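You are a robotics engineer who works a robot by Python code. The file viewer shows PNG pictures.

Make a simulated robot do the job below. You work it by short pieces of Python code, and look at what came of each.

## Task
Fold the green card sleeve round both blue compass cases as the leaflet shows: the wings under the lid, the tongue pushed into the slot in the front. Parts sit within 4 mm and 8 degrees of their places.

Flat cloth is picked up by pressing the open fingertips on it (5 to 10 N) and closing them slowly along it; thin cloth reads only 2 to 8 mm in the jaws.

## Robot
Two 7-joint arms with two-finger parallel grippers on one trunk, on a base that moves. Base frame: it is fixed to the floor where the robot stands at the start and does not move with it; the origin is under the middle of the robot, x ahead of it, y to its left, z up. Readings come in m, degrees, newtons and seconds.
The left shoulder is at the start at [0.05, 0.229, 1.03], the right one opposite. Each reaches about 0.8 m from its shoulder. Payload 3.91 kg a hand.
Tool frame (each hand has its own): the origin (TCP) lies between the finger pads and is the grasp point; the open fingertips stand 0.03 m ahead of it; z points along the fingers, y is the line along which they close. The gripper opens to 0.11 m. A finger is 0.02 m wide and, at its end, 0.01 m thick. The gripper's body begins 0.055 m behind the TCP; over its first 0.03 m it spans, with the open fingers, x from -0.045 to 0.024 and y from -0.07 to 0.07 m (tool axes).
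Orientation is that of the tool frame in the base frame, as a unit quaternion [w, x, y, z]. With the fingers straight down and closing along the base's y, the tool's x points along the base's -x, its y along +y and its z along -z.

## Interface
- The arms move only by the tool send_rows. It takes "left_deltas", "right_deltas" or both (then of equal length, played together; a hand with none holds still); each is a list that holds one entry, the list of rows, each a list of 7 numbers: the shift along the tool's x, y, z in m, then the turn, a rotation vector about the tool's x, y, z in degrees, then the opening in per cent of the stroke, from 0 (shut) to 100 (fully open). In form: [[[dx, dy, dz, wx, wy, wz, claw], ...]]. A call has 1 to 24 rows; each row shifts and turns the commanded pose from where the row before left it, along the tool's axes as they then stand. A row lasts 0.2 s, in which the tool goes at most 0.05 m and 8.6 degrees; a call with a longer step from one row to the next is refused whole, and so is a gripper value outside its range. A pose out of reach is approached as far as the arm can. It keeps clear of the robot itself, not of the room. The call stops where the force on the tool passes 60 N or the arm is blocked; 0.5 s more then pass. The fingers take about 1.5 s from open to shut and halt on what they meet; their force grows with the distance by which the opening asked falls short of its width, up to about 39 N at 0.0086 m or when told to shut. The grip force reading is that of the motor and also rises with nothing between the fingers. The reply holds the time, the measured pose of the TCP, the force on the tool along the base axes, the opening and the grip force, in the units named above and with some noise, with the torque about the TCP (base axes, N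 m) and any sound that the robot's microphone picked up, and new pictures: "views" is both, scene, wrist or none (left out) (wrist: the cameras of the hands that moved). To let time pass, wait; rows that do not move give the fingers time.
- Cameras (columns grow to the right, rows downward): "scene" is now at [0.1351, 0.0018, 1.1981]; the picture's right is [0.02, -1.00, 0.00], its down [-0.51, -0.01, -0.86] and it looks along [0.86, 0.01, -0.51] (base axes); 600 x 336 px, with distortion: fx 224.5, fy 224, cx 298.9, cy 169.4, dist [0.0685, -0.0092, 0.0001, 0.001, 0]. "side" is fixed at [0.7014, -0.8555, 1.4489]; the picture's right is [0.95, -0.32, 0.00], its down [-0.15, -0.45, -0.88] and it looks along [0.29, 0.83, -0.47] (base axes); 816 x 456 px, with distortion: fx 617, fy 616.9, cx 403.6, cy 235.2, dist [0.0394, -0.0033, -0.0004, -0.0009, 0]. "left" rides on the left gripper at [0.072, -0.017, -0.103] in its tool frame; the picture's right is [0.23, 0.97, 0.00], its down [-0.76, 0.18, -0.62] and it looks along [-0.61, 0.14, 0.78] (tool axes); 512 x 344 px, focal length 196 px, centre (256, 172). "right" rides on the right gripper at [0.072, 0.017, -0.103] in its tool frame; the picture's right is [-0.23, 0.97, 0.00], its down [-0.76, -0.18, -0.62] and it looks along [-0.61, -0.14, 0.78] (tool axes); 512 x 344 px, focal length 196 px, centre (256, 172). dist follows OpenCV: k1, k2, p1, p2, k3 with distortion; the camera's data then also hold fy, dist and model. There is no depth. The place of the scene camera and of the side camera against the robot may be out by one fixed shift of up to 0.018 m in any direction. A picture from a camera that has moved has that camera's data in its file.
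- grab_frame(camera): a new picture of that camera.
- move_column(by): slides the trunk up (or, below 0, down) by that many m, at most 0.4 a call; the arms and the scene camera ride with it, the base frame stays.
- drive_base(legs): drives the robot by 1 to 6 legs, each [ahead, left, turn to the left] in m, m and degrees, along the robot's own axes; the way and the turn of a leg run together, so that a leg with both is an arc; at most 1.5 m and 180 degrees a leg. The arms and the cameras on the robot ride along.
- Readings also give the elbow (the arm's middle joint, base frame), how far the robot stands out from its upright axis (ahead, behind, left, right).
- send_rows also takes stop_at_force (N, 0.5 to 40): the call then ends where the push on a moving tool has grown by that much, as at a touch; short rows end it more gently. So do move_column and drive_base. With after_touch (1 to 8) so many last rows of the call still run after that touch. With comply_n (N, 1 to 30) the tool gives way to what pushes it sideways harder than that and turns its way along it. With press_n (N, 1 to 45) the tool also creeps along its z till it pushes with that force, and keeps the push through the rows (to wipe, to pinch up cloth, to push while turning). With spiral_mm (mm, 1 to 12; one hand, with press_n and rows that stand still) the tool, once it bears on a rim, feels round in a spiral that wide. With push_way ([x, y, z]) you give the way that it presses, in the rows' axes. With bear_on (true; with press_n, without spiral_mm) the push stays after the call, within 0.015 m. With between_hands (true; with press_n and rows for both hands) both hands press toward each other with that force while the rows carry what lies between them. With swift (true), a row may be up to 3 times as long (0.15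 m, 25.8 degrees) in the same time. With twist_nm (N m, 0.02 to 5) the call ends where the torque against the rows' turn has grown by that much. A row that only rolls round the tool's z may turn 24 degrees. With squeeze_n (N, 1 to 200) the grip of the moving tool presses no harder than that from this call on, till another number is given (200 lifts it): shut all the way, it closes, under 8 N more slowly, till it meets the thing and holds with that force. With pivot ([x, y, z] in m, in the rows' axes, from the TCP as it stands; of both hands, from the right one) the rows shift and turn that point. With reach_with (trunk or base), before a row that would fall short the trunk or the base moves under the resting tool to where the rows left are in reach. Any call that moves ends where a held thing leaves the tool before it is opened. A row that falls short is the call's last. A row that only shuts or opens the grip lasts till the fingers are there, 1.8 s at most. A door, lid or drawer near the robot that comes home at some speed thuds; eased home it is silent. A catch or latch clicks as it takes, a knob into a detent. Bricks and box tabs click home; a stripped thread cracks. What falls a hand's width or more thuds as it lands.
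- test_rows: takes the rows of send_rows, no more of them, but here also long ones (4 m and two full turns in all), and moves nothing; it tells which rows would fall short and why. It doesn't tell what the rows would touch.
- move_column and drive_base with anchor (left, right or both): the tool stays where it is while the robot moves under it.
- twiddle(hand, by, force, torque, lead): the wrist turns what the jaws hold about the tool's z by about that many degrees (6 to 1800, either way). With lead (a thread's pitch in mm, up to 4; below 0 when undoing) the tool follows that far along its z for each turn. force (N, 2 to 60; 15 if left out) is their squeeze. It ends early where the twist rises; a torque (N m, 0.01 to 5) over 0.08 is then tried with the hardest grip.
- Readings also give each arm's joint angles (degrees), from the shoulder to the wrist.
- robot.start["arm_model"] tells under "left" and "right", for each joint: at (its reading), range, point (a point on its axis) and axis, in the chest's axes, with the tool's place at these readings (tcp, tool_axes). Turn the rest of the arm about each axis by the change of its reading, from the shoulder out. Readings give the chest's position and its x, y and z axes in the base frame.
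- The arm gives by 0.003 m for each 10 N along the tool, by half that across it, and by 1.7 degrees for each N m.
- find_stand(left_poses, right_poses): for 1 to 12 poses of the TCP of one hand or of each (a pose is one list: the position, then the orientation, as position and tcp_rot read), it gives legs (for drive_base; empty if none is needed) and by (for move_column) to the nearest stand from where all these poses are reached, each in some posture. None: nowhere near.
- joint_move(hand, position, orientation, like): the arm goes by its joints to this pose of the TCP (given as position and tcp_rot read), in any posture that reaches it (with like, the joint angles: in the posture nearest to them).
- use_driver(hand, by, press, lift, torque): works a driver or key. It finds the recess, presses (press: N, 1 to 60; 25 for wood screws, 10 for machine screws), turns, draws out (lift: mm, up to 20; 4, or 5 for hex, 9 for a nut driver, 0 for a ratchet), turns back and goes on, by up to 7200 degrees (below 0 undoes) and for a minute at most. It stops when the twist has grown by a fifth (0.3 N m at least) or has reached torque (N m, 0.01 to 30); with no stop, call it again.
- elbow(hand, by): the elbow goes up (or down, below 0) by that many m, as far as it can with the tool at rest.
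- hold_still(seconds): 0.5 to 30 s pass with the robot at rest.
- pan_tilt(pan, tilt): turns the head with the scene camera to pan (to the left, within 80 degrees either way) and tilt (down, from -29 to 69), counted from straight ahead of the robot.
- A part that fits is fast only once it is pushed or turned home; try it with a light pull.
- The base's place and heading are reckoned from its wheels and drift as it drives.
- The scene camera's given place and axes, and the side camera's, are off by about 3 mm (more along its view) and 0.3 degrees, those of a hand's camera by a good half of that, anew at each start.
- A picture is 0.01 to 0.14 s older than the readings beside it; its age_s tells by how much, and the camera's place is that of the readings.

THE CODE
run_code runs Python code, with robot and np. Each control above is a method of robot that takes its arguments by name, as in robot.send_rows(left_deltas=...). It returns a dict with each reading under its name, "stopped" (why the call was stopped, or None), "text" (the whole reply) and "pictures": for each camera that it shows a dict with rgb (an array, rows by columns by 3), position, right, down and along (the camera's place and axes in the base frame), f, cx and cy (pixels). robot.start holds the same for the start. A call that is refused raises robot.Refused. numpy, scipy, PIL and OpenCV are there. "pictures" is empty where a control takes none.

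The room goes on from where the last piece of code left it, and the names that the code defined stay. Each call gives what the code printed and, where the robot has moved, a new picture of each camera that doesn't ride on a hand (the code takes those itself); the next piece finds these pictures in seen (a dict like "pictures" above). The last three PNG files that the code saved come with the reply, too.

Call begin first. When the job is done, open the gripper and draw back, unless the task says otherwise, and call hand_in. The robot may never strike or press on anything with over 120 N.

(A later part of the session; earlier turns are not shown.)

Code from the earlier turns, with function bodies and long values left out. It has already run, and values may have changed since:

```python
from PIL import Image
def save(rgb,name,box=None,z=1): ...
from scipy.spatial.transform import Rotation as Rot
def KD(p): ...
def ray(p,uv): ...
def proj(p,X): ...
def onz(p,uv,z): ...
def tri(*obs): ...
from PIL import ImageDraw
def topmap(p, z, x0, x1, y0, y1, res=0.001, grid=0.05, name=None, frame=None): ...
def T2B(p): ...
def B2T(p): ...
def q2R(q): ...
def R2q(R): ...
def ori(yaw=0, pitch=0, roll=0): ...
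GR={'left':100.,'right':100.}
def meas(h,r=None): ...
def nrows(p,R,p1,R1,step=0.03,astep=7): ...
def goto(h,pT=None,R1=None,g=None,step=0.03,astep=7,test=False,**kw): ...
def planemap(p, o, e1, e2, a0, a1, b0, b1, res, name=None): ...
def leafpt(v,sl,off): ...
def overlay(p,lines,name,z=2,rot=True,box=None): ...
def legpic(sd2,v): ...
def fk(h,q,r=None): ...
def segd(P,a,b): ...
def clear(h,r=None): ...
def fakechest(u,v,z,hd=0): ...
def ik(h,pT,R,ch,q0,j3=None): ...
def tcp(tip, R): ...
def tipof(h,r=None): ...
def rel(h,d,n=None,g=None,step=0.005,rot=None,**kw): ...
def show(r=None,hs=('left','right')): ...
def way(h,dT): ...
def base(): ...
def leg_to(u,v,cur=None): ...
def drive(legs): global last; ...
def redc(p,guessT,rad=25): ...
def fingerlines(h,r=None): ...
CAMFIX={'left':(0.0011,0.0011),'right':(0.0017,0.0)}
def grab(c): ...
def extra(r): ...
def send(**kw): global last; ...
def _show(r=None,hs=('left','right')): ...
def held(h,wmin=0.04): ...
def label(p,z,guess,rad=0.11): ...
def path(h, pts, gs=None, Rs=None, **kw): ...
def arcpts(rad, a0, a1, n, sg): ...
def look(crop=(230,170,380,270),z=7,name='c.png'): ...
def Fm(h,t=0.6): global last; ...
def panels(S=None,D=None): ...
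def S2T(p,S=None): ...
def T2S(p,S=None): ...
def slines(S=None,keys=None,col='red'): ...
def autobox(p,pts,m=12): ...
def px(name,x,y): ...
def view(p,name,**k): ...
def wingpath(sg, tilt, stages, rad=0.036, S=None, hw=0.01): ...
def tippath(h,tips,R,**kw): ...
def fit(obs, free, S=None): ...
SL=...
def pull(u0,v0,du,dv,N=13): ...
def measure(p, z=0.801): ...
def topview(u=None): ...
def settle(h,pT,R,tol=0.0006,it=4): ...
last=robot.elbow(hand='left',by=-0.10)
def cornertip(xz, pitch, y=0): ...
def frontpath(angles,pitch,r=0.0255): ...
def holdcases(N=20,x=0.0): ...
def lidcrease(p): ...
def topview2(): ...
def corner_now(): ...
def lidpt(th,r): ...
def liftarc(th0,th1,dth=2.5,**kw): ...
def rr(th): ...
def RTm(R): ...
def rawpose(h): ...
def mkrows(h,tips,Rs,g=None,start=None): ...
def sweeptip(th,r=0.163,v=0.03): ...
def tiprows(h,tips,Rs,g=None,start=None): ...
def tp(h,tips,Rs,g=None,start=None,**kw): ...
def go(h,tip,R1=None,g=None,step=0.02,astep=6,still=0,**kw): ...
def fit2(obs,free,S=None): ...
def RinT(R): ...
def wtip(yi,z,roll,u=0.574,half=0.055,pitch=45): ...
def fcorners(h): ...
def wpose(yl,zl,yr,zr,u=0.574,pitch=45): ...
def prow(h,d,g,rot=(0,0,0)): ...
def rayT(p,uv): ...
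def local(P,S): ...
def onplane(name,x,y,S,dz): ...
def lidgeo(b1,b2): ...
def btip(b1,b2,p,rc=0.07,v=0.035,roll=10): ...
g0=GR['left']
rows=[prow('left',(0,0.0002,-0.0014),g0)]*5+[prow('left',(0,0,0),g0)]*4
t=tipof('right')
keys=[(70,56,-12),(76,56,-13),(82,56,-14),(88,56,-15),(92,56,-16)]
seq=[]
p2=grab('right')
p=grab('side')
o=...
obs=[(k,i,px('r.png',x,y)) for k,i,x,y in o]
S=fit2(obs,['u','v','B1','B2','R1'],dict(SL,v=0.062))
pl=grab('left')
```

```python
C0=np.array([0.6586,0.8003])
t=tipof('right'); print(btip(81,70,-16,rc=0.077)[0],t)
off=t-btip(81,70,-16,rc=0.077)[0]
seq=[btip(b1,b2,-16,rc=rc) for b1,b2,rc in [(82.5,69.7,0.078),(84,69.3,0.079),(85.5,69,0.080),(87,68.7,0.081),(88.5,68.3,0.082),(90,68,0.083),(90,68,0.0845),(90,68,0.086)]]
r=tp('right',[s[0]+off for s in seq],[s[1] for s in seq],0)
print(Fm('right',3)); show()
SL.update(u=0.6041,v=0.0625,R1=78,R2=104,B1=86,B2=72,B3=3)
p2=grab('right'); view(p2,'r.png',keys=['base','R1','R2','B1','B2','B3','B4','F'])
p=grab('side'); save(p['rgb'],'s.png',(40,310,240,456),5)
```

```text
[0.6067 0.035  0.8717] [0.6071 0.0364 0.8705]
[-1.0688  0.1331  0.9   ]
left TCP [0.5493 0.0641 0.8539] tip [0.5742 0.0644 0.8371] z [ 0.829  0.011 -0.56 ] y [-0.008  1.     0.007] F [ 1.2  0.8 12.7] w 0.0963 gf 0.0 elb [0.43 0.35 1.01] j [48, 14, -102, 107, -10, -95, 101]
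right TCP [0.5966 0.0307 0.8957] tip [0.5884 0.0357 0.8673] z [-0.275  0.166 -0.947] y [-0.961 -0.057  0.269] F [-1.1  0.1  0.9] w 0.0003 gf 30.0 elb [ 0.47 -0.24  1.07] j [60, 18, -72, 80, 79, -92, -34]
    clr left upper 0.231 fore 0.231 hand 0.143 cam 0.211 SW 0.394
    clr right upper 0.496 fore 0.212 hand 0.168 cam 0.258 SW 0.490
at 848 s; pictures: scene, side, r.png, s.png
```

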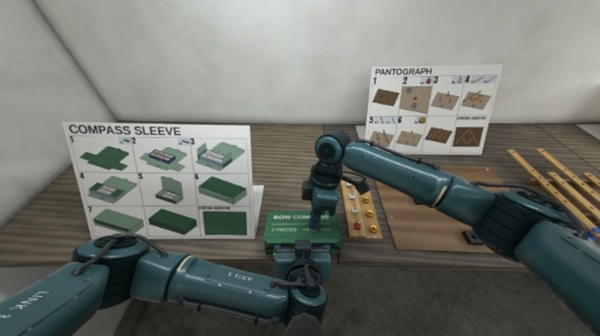

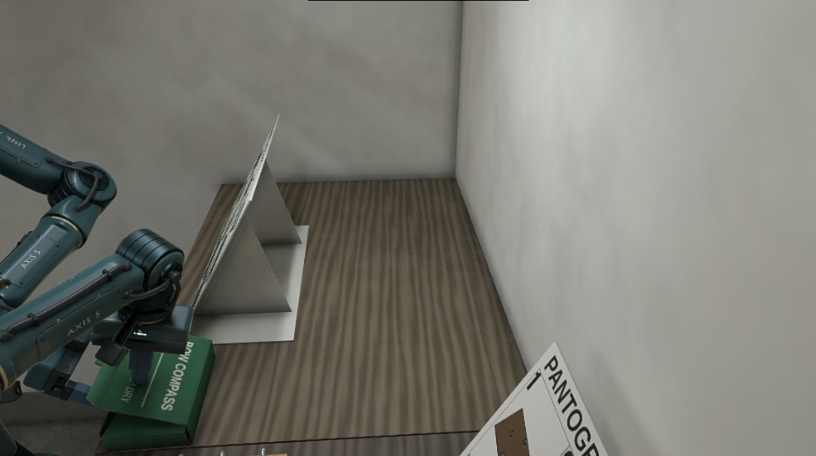

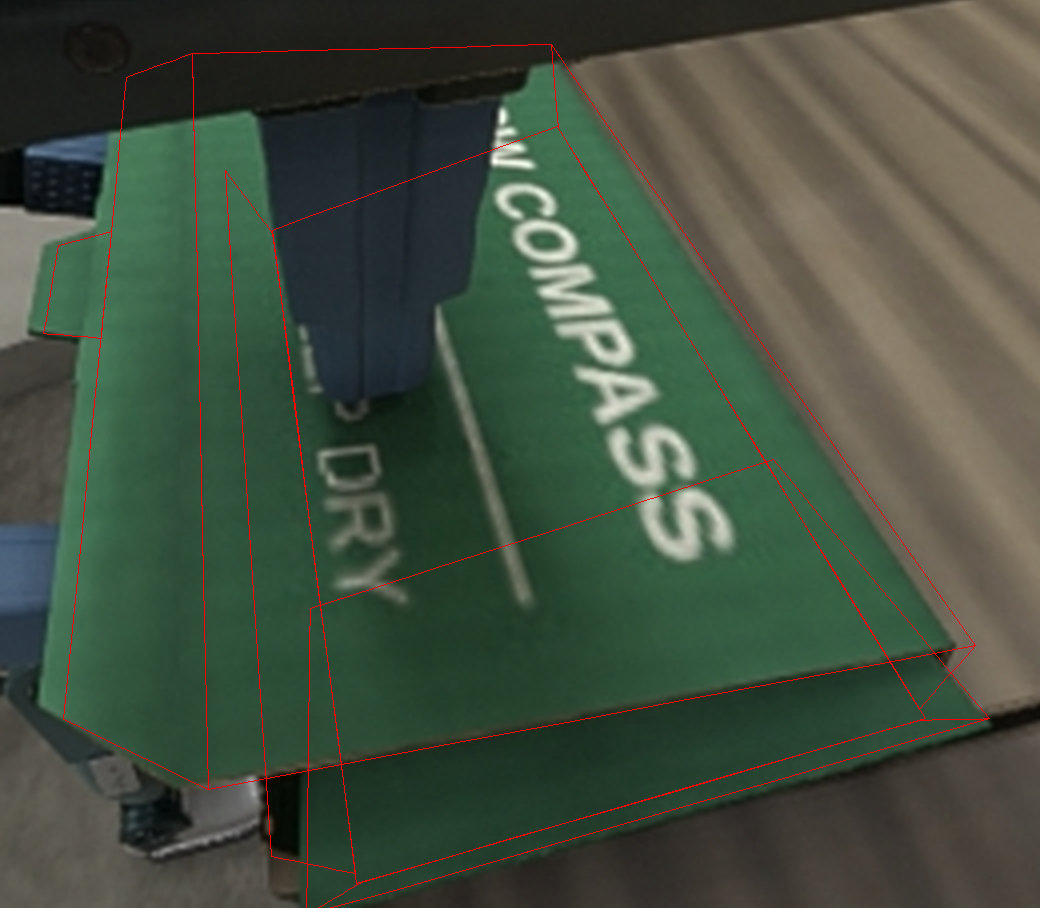

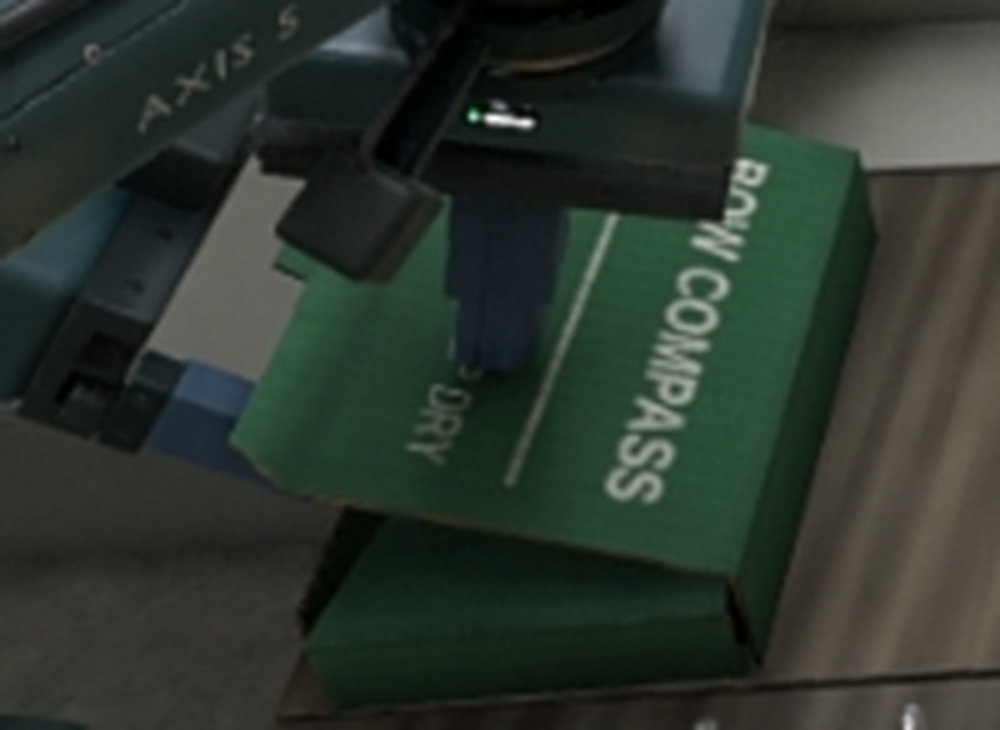

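```python
print(Fm('right',6))
p,R=rawpose('left'); t=tipof('left'); RA55=ori(0.45,55)
tips=[t+np.array(d) for d in [(0,0,0.0015),(-0.001,0,0.0035),(-0.005,0,0.0055),(-0.011,0,0.0075),(-0.018,0,0.010),(-0.027,0,0.012),(-0.038,0,0.013),(-0.050,0,0.013),(-0.062,0,0.012),(-0.074,0,0.010),(-0.085,0,0.008)]]
r=tp('left',tips,RA55,GR['left'],start=(p+np.array([0,0,-0.002]),R))
print(Fm('right',0.6)); show()
SL.update(B1=90,B2=68,R1=83,R2=92,L1=88,L2=87)
p2=grab('right'); view(p2,'r.png',keys=['base','R1','R2','B1','B2','B3','B4','F'])
pl=grab('left'); view(pl,'l.png',S=dict(SL,u=0.607,z=0.798,v=0.064))
p=grab('side'); save(p['rgb'],'s.png',(40,310,240,456),5)
```

```text
[ 0.2538 -0.9673  0.2   ]
[0.8705 0.2284 0.7   ]
left TCP [0.4665 0.0646 0.8627] tip [0.4908 0.0645 0.8451] z [ 0.811 -0.003 -0.585] y [-0.009  1.    -0.018] F [ 0.4  0.1 -1. ] w 0.0966 gf 0.1 elb [0.41 0.35 0.99] j [42, 13, -107, 117, -16, -107, 103]
right TCP [0.5971 0.0306 0.8955] tip [0.5888 0.0356 0.8671] z [-0.275  0.166 -0.947] y [-0.961 -0.057  0.269] F [0.9 0.2 0.7] w 0.0003 gf 30.3 elb [ 0.47 -0.24  1.07] j [60, 18, -72, 80, 79, -92, -34]
    clr left upper 0.240 fore 0.240 hand 0.184 cam 0.280 SW 0.353
    clr right upper 0.496 fore 0.212 hand 0.169 cam 0.258 SW 0.491
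at 857 s; pictures: scene, side, r.png, l.png, s.png
```

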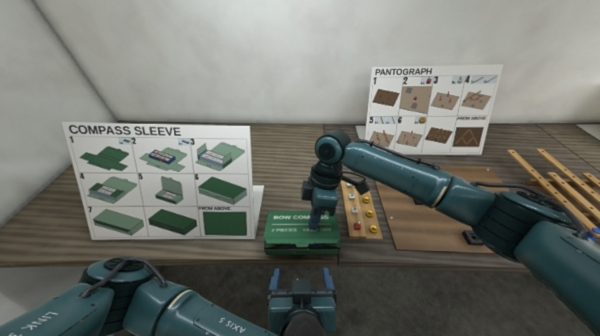

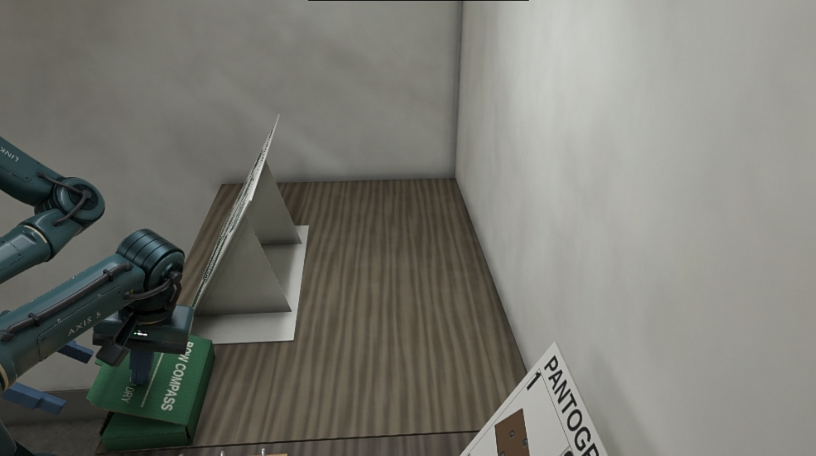

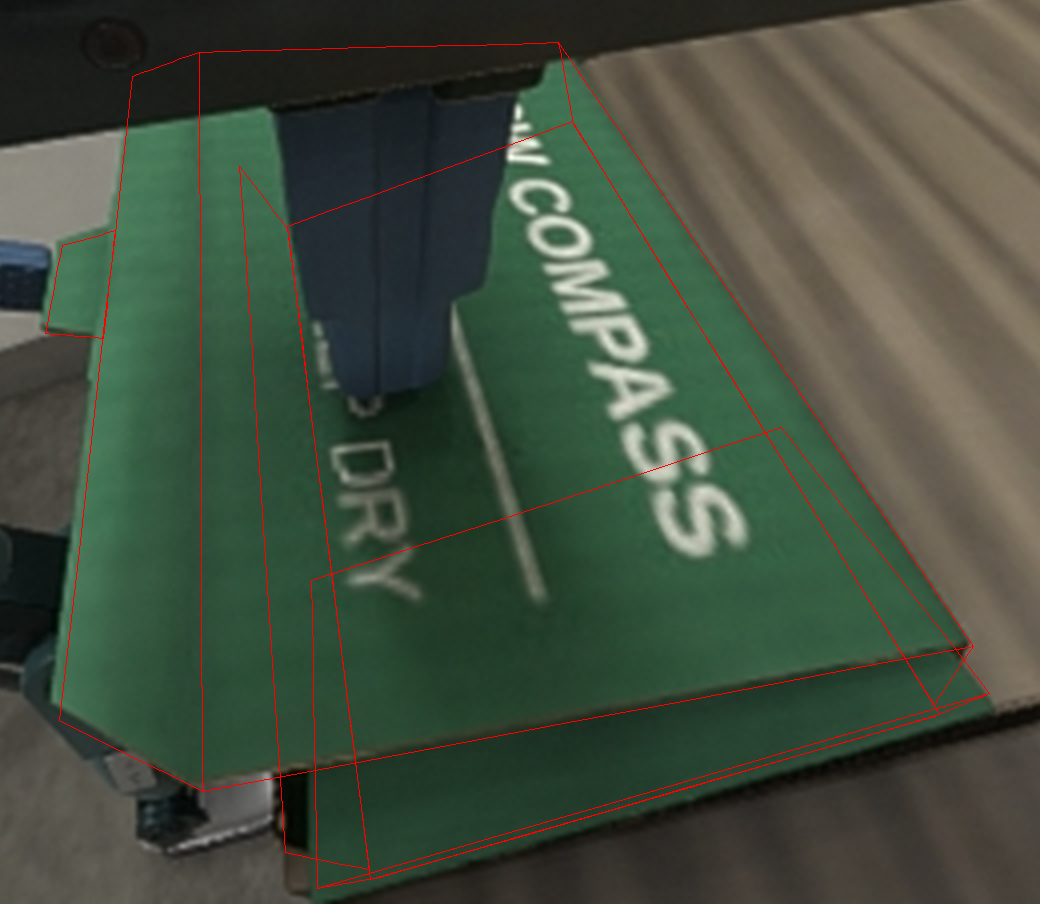

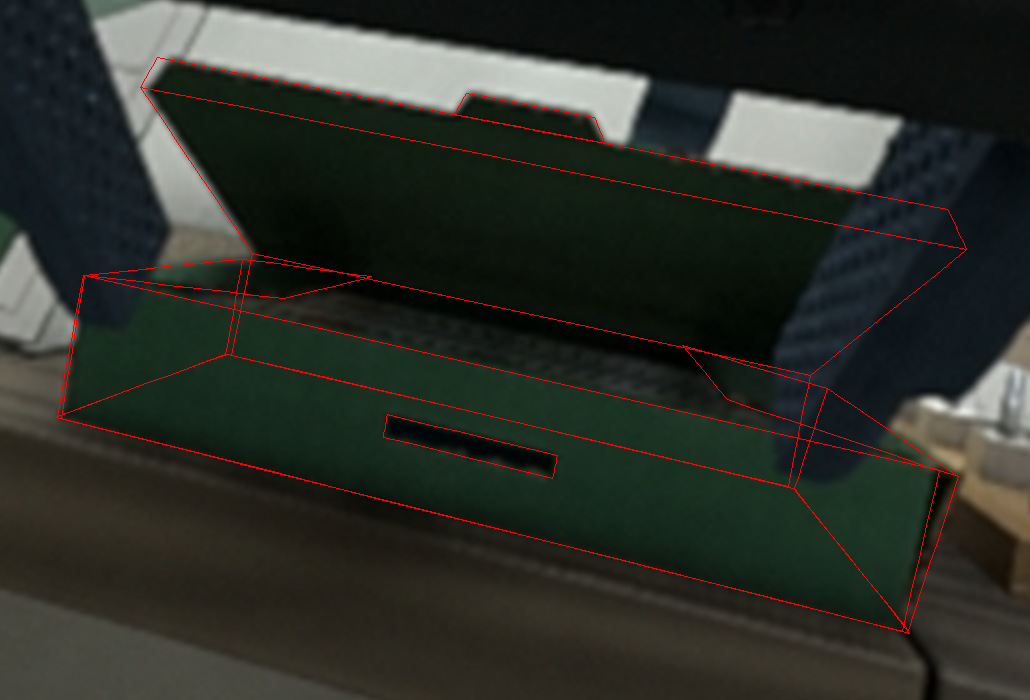

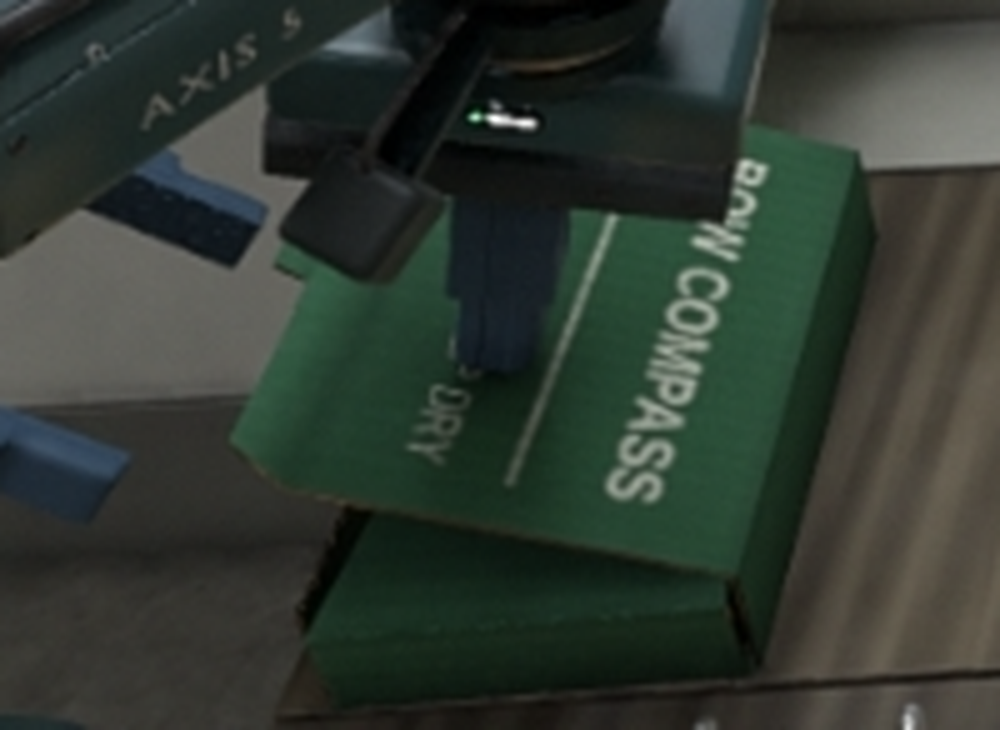

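```python
RBh=ori(90.4,-16,10)
H=np.array([0.6586,0.8353]); t=tipof('right'); print(t)
def lidtip(phi,r0):
    a=np.radians(phi); e=np.array([-np.cos(a),np.sin(a)]); no=np.array([np.sin(a),np.cos(a)])
    n=np.array([-np.cos(np.radians(16)),np.sin(np.radians(16))])
    P=H+r0*e-0.01*n if phi>=16 else H+(r0-0.02)*e+0.01*n
    return P+no*(0.0008+0.0015)
print(lidtip(23,0.0855))
o2=np.array([t[0],t[2]])-lidtip(23,0.0855)
tips=[]
for i,ph in enumerate([21,19,17,15,13,11,9,7,5,3.5,2,1]):
    P=lidtip(ph,0.0855+0.0015*(i+1)/12)+o2*np.array([1,1-(i+1)/12]); tips.append((P[0],t[1],P[1]))
print(np.round(tips,4))
r=tp('right',tips,RBh,0)
print(Fm('right',0.6)); show(None,('right',))
rows=[prow('right',(0,0,-0.0008),0)]*4+[prow('right',(0,0,0),0)]*5
r=send(right_deltas=[rows],press_n=12,push_way=list(map(float,way('right',np.array([0,0,-1.0])))),bear_on=True)
show()
SL.update(B1=90,B2=90,B3=2,R1=84,R2=95,L1=88,L2=91)
p2=grab('right'); view(p2,'r.png',keys=['base','R1','R2','B1','B2','B3','B4','F'])
pl=grab('left'); view(pl,'l.png',S=dict(SL,u=0.607,z=0.798,v=0.064))
p=grab('side'); save(p['rgb'],'s.png',(40,310,240,456),5)
```

```text
[0.5888 0.0356 0.8671]
[0.5904 0.8681]
[[0.5875 0.0356 0.8645]
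 [0.5863 0.0356 0.8618]
 [0.5852 0.0356 0.8591]
 [0.5842 0.0356 0.8567]
 [0.5835 0.0356 0.8546]
 [0.5828 0.0356 0.8525]
 [0.5822 0.0356 0.8503]
 [0.5817 0.0356 0.8481]
 [0.5812 0.0356 0.8459]
 [0.5809 0.0356 0.8443]
 [0.5806 0.0356 0.8426]
 [0.5804 0.0356 0.8415]]
[ 0.9974 -0.2553  0.8   ]
right TCP [0.5896 0.03   0.8698] tip [0.5813 0.035  0.8414] z [-0.275  0.166 -0.947] y [-0.961 -0.057  0.269] F [ 1.  -0.3  0.8] w 0.0003 gf 30.1 elb [ 0.46 -0.25  1.06] j [57, 18, -73, 80, 77, -90, -34]
    clr right upper 0.496 fore 0.210 hand 0.167 cam 0.257 SW 0.491
left TCP [0.466  0.0646 0.8629] tip [0.4903 0.0645 0.8453] z [ 0.811 -0.003 -0.585] y [-0.009  1.    -0.018] F [ 0.8 -0.4 -0.9] w 0.0966 gf 0.1 elb [0.41 0.35 0.99] j [42, 13, -107, 117, -16, -107, 103]
right TCP [0.589  0.0304 0.8665] tip [0.5807 0.0353 0.8381] z [-0.275  0.166 -0.947] y [-0.961 -0.057  0.269] F [-1.7 -1.1 11.6] w 0.0003 gf 30.0 elb [ 0.47 -0.24  1.06] j [57, 18, -73, 79, 77, -90, -35]
    clr left upper 0.241 fore 0.241 hand 0.185 cam 0.281 SW 0.353
    clr right upper 0.495 fore 0.208 hand 0.166 cam 0.257 SW 0.494
at 862 s; pictures: scene, side, r.png, l.png, s.png
```

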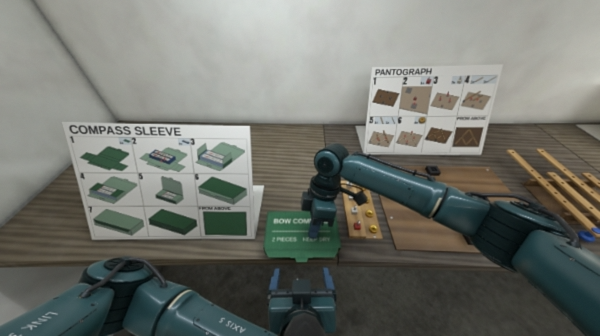

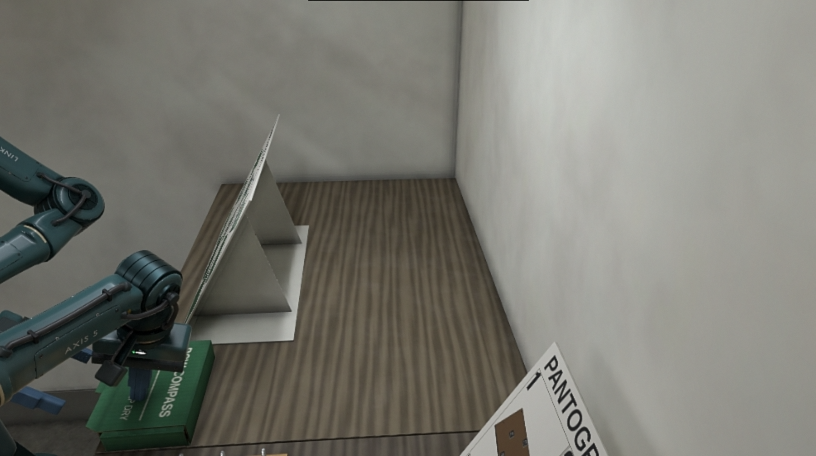

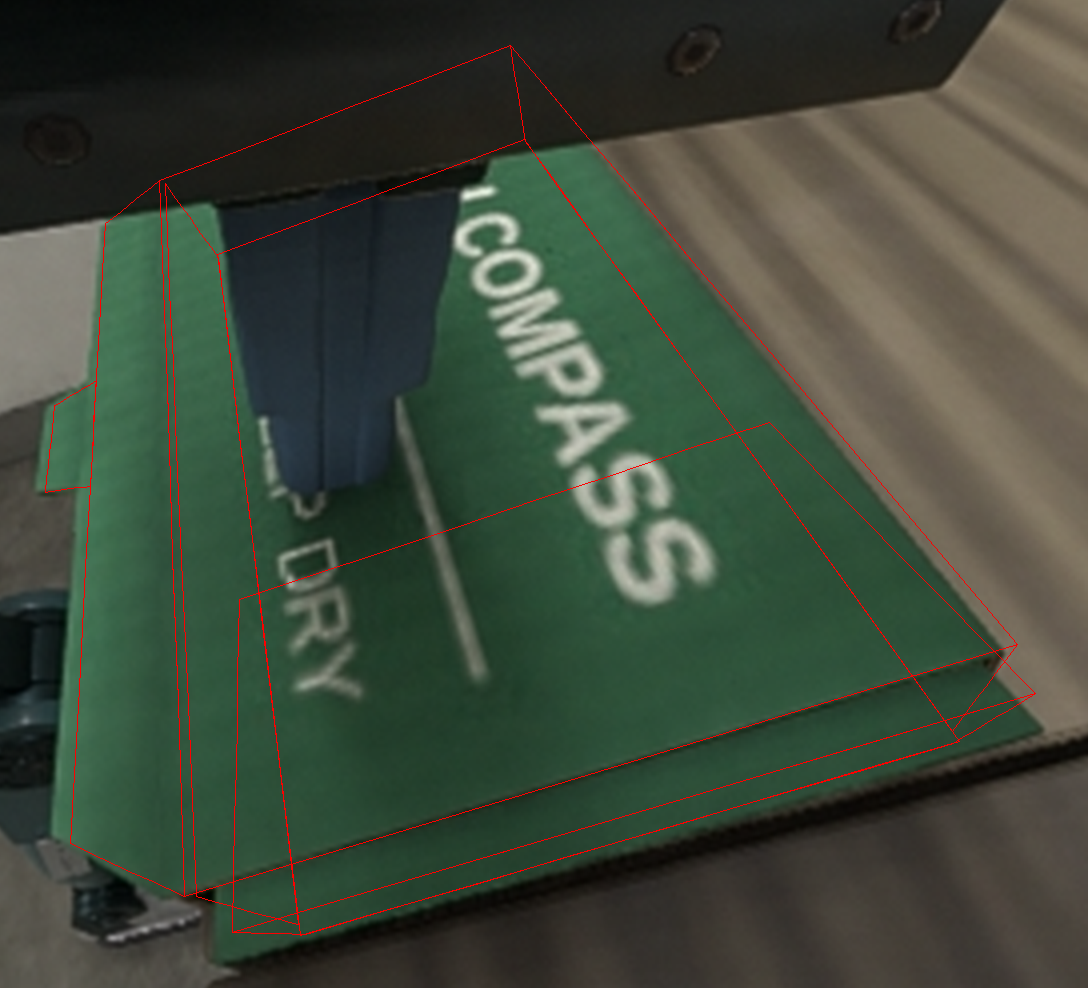

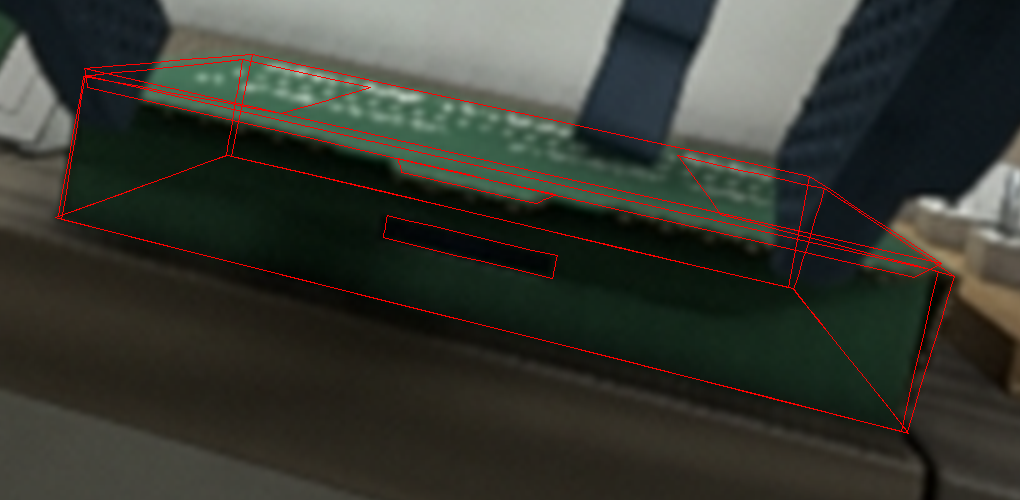

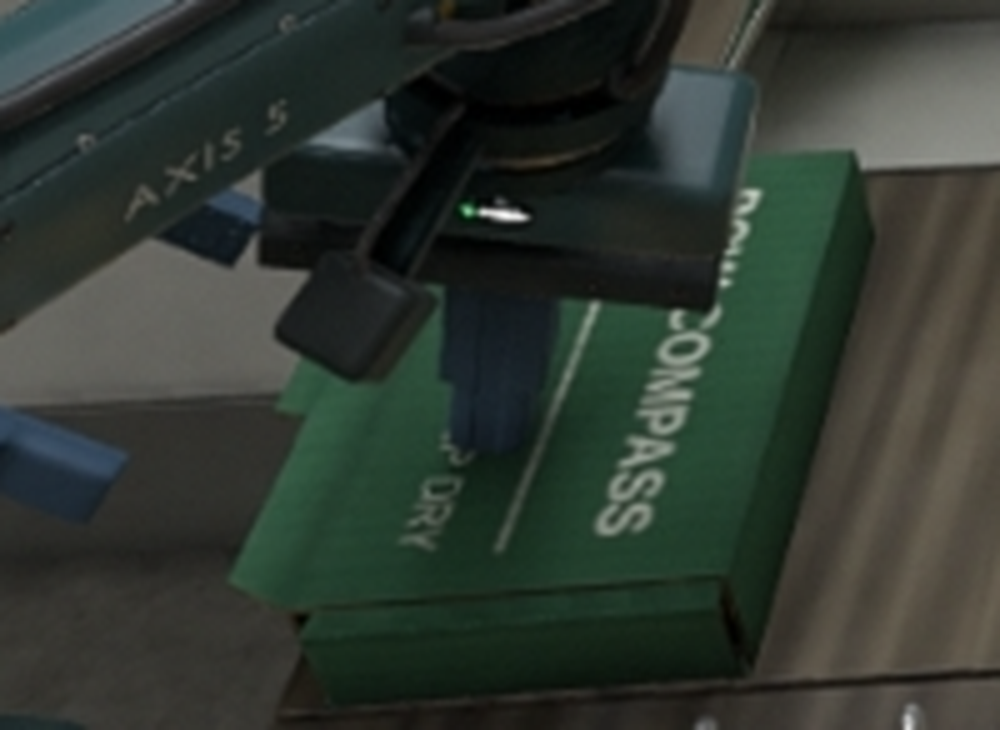

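```python
SL.update(u=0.6022,v=0.0628,R1=78,R2=101)
def ctip(u,z,p,v=0.0635):
    return np.array([u-0.01*np.cos(np.radians(p)),v,z-0.01*np.sin(np.radians(p))])
RA45=ori(0.45,45)
r=go('left',ctip(0.500,0.856,45),RA45,g=0,step=0.006,astep=3,still=6)
r=go('left',ctip(0.5175,0.849,45),RA45,g=0,step=0.004,still=2)
show()
def fingerlines(h):
    p,R=rawpose(h); w=last[h+'_grip_width']/2; L=[]
    for s in (1,-1):
        L.append([B2T(p+R.apply(q)) for q in [(0.01,s*w,0.03),(0.01,s*(w+0.01),0.03),(-0.01,s*(w+0.01),0.03),(-0.01,s*w,0.03),(0.01,s*w,0.03)]])
        for x in (0.01,-0.01): L.append([B2T(p+R.apply(q)) for q in [(x,s*(w+0.01),0.03),(x,s*(w+0.01),0.005)]])
    return L
def zoom(p,name,c,half,z=8,S=None,keys=('B3','B4','slot','F'),fing=True,draw=True):
    uv=np.ravel(proj(p,T2B(np.array(c,float))))[:2]
    box=(int(uv[0]-half[0]),int(uv[1]-half[1]),int(uv[0]+half[0]),int(uv[1]+half[1]))
    im=Image.fromarray(np.asarray(p['rgb']).astype('uint8')).crop(box); im=im.resize((im.width*z,im.height*z),Image.BICUBIC)
    a=np.asarray(im).astype(float); a=255*(a/255)**0.6; im=Image.fromarray(a.astype('uint8'))
    d=ImageDraw.Draw(im)
    def ln(P,col):
        q=[tuple((np.ravel(proj(p,T2B(np.array(x,float))))[:2]+0.5-np.array(box[:2]))*z) for x in P]; d.line(q,fill=col)
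    if draw:
        P=panels(S)
        for k in keys: ln(list(P[k])+[P[k][0]],(255,0,0))
        if fing:
            for L in fingerlines('left'): ln(L,(255,255,0))
    im=im.rotate(180); im.save(name); ZV[name]=(p,box,z,im.size)
ZV={}
def zpx(name,x,y):
    p,box,z,(W,H)=ZV[name]; return p,((W-x)/z-0.5+box[0],(H-y)/z-0.5+box[1])
p2=grab('right'); zoom(p2,'r.png',(0.525,0.063,0.835),(55,55))
pl=grab('left'); zoom(pl,'l.png',(0.525,0.063,0.83),(60,40))
```

```text
left TCP [0.4894 0.0633 0.8639] tip [0.5106 0.0632 0.8427] z [ 0.707 -0.    -0.708] y [-0.  1. -0.] F [ 0.4 -0.3 -0.4] w 0.0 gf 22.6 elb [0.42 0.36 1.  ] j [44, 14, -99, 117, -3, -102, 98]
right TCP [0.5891 0.0305 0.8665] tip [0.5809 0.0355 0.8381] z [-0.275  0.166 -0.947] y [-0.961 -0.057  0.269] F [-0.5 -1.2 11.5] w 0.0003 gf 30.2 elb [ 0.46 -0.24  1.06] j [57, 18, -73, 79, 77, -90, -35]
    clr left upper 0.238 fore 0.238 hand 0.172 cam 0.266 SW 0.353
    clr right upper 0.495 fore 0.208 hand 0.166 cam 0.256 SW 0.494
at 866 s; pictures: scene, side, r.png, l.png
```

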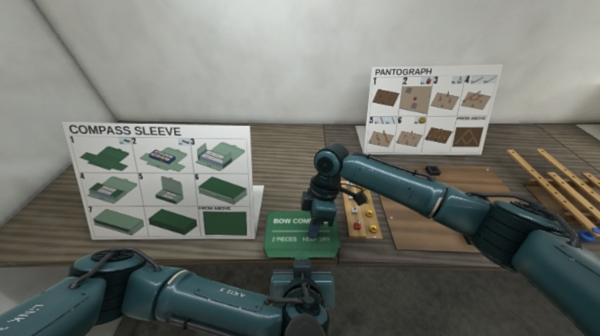

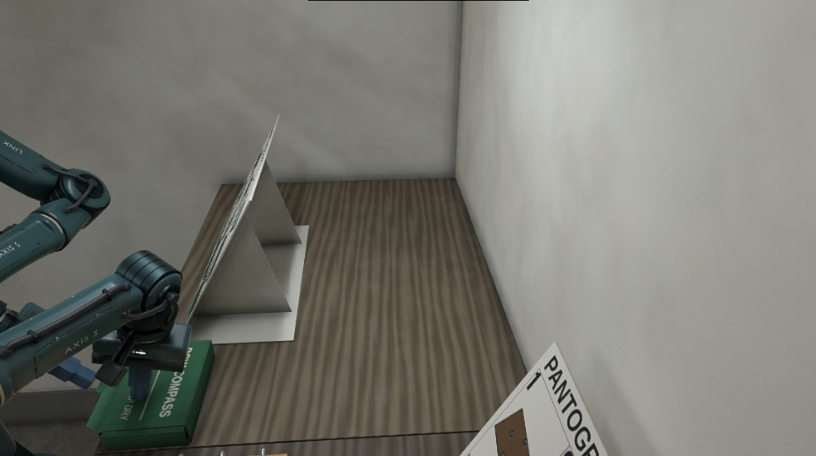

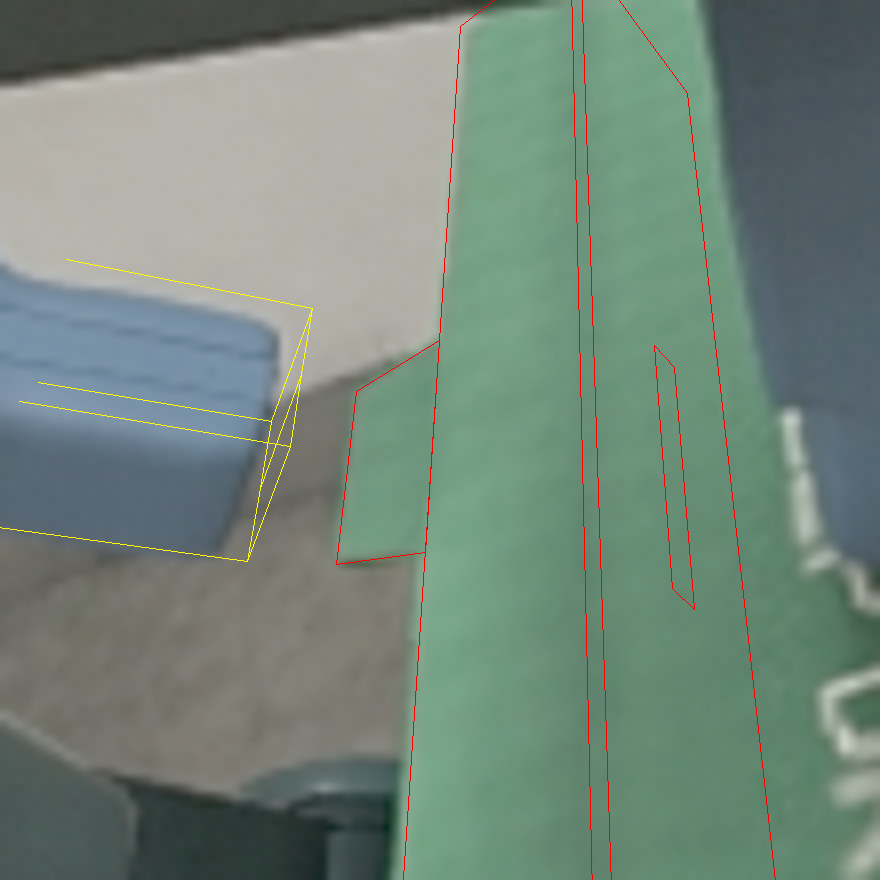

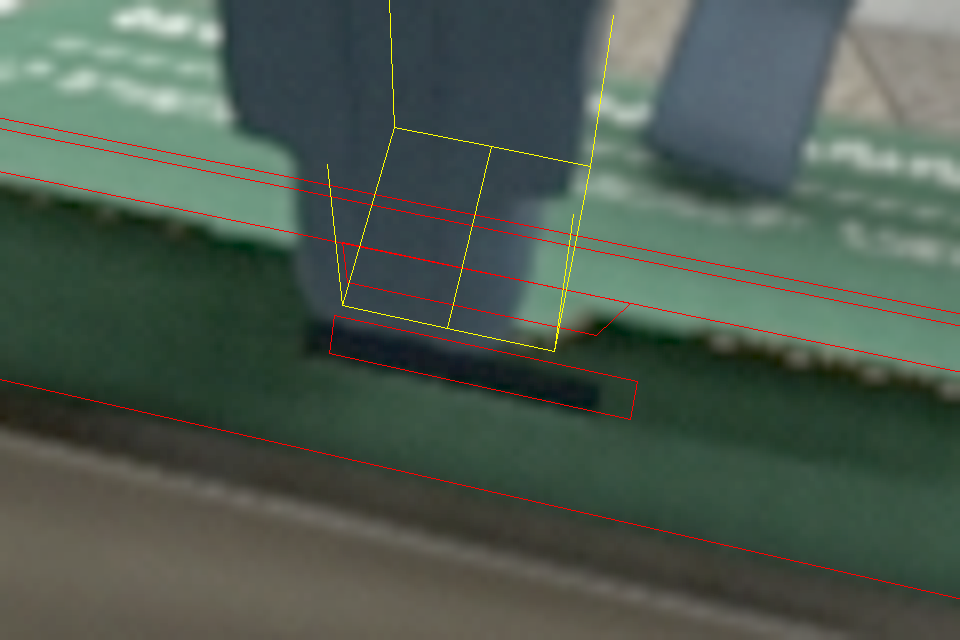

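```python
print(CAMFIX)
Fm('left',1.0)
for i in range(3):
    pl=grab('left'); rd=pl['read']; q=rd['left_tcp_rot']; R=Rot.from_quat([q[1],q[2],q[3],q[0]]); p0=np.array(rd['left_position'])
    print(B2T(p0).round(4), RinT(R)[:,1].round(4), 'cam in tool',R.inv().apply(np.array(pl['position0'])-p0).round(4), R.inv().apply(np.array(pl['along'])).round(4), 'tipL', np.ravel(proj(pl,p0+R.apply([0.01,0,0.03]))).round(1))
print(B2T(rawpose('left')[0]).round(4),RinT(rawpose('left')[1])[:,1].round(4))
zoom(pl,'l.png',(0.525,0.063,0.83),(60,40),S=dict(SL,u=0.605,v=0.064,z=0.799))
p2=grab('right'); zoom(p2,'r.png',(0.525,0.063,0.835),(55,55))
```

```text
{'left': (0.0011, 0.0011), 'right': (0.0017, 0.0), 'scene': (0.0, -0.0076)}
[0.4892 0.0633 0.8639] [-0.0002  1.     -0.0003] cam in tool [ 0.0728 -0.0145 -0.1031] [-0.6055  0.1441  0.7826] tipL [253.8 126.5]
[0.4892 0.0633 0.8639] [-0.0002  1.     -0.0003] cam in tool [ 0.0728 -0.0145 -0.1031] [-0.6055  0.1441  0.7826] tipL [253.8 126.5]
[0.4892 0.0633 0.8639] [-0.0002  1.     -0.0003] cam in tool [ 0.0728 -0.0145 -0.1031] [-0.6055  0.1441  0.7826] tipL [253.8 126.5]
[0.4892 0.0633 0.8639] [-0.0002  1.     -0.0003]
at 867 s; pictures: scene, side, l.png, r.png
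```

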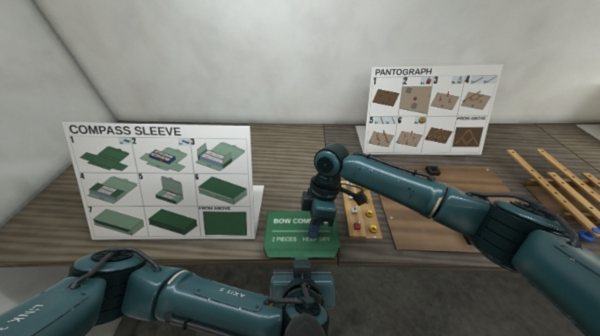

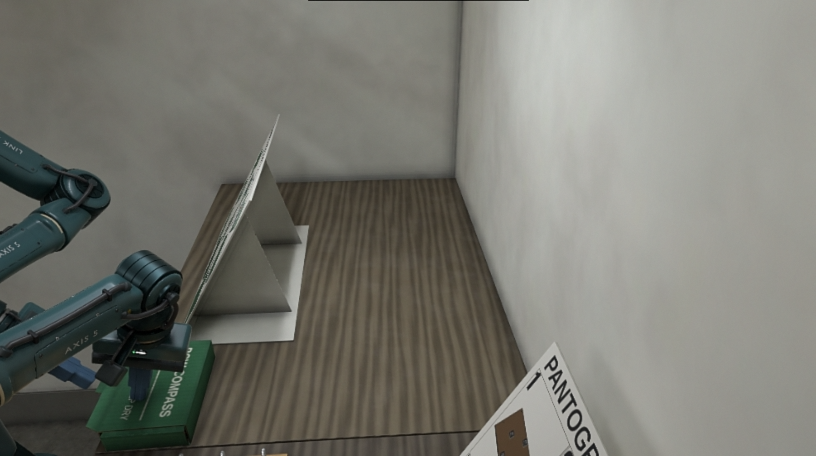

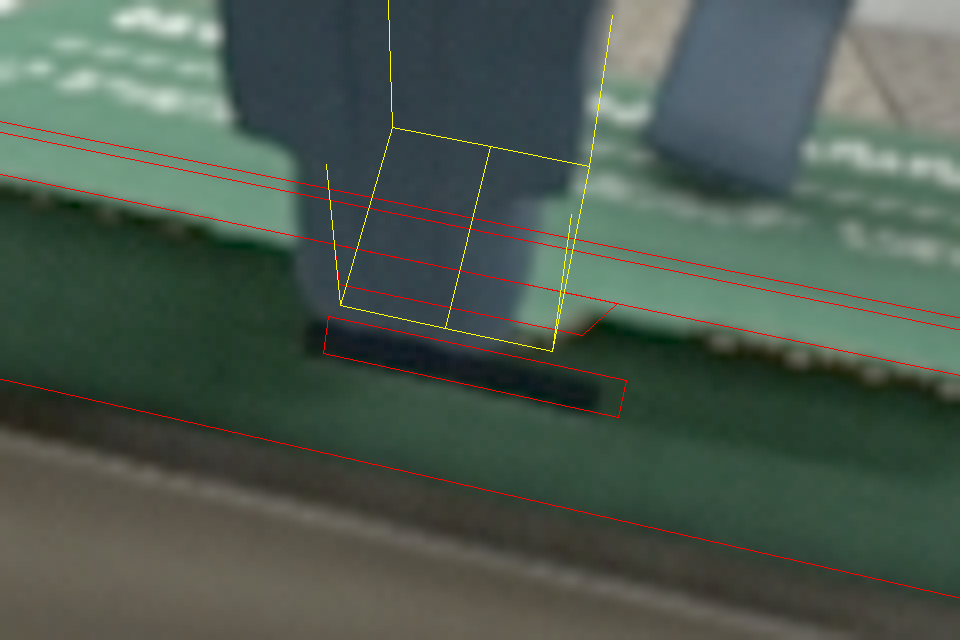

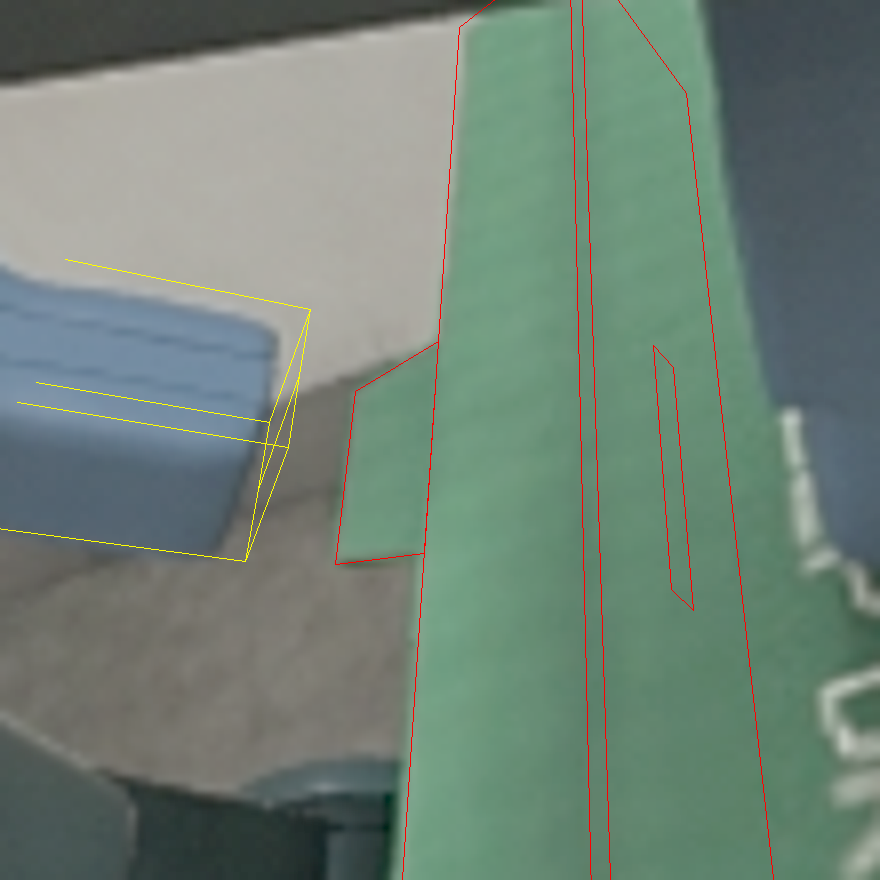

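```python
def grabL():
    p=grab('left'); rd=p['read']; q=rd['left_tcp_rot']; R=Rot.from_quat([q[1],q[2],q[3],q[0]])
    p['position']=np.array(rd['left_position'])+R.apply([0.0725,-0.017,-0.103]); return p
SLA=dict(SL,u=0.6042,v=0.0632)
K3=np.array([SLA['u']-0.059,0.8353])
def tcorner(gam,b3,r=None):
    K4=K3+0.0185*np.array([-np.cos(np.radians(b3)),-np.sin(np.radians(b3))])
    g=np.radians(gam); e=np.array([-np.cos(g),-np.sin(g)]); no=np.array([-np.sin(g),np.cos(g)])
    if gam<=45: return K4+0.011*e+0.0007*no+0.0045*np.array([0.7071,0.7071])
    r=0.0065+0.001*min(1,(gam-45)/60) if r is None else r
    return K4+r*e+0.0003*no
def ucorner(h='left'):
    p,R=rawpose(h); return B2T(p+R.apply([-0.01,0,0.03]))
c=tcorner(2,2); print(c)
r=go('left',ctip(c[0],c[1]+0.0015,45,v=0.0632),RA45,g=0,step=0.003,still=2)
Fm('left',0.5); print(ucorner().round(4))
pl=grabL(); zoom(pl,'l.png',(0.525,0.063,0.83),(60,40),S=SLA)
p2=grab('right'); zoom(p2,'r.png',(0.525,0.063,0.835),(45,40),z=10)
```

```text
[0.5189 0.8382]
[0.5188 0.0629 0.8398]
at 869 s; pictures: scene, side, l.png, r.png
```

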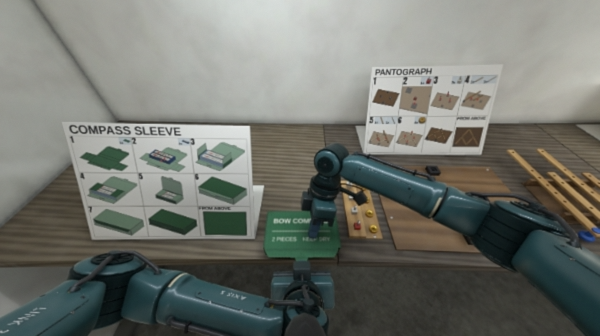

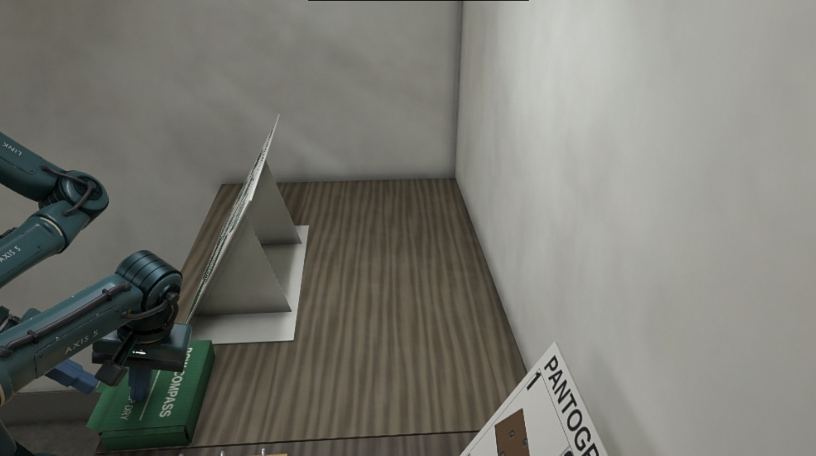

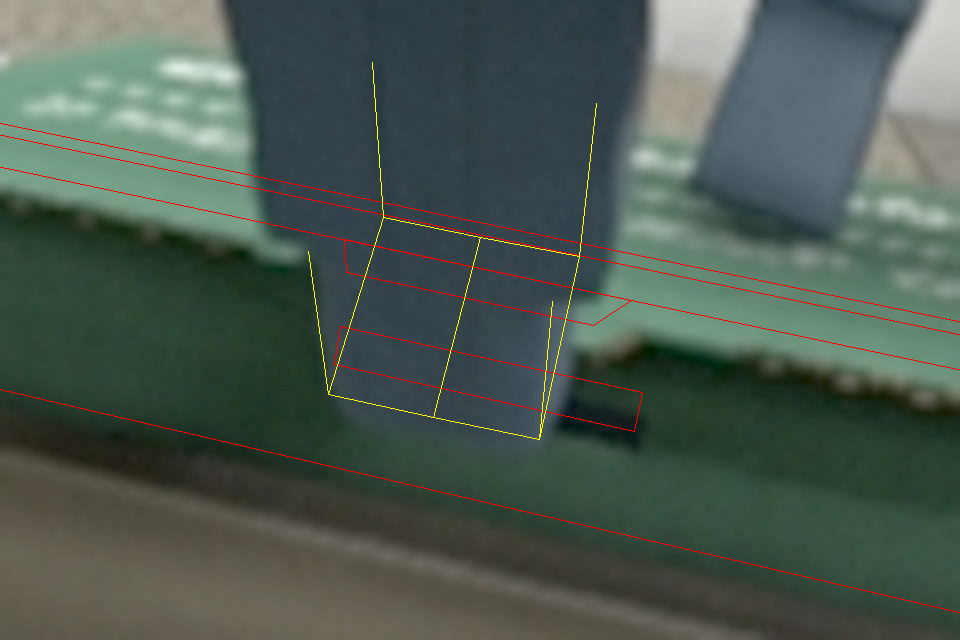

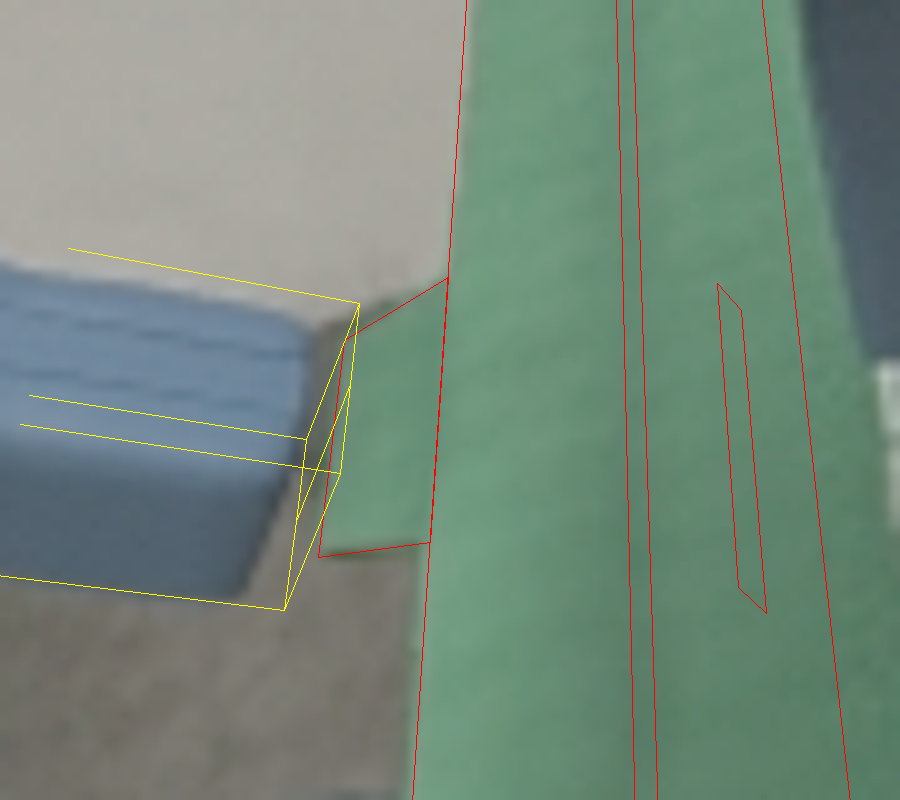

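```python
K3=np.array([0.5468,0.8346])
def b3of(g): return float(np.interp(g,[2,15,30,60,90,110,130],[2,7,10,10,6,3,0]))
def tpath(gs,v=0.0632,**kw):
    tips=[]
    for g in gs:
        c=tcorner(g,b3of(g)); tips.append(ctip(c[0],c[1],45,v=v))
    return tp('left',tips+[tips[-1]]*2,RA45,0,**kw)
c=tcorner(2,2)
r=go('left',ctip(c[0],c[1]+0.0022,45,v=0.0632),RA45,g=0,still=2)
p2=grab('right'); zoom(p2,'r0.png',(0.525,0.063,0.835),(45,40),z=10,draw=False)
r=tpath([2,8,15,22,30,38,45])
print(Fm('left',0.6),ucorner().round(4),tcorner(45,10))
pl=grabL(); zoom(pl,'l.png',(0.525,0.063,0.83),(60,40),S=dict(SLA,z=0.798,B3=10,B4=35))
p2=grab('right'); zoom(p2,'r.png',(0.525,0.063,0.835),(45,40),z=10,S=dict(SL,B3=10,B4=35),fing=False)
```

```text
[-0.4836 -0.1269  2.2   ] [0.5227 0.0607 0.8274] [0.5235 0.8273]
at 872 s; pictures: scene, side, r0.png, l.png, r.png
```

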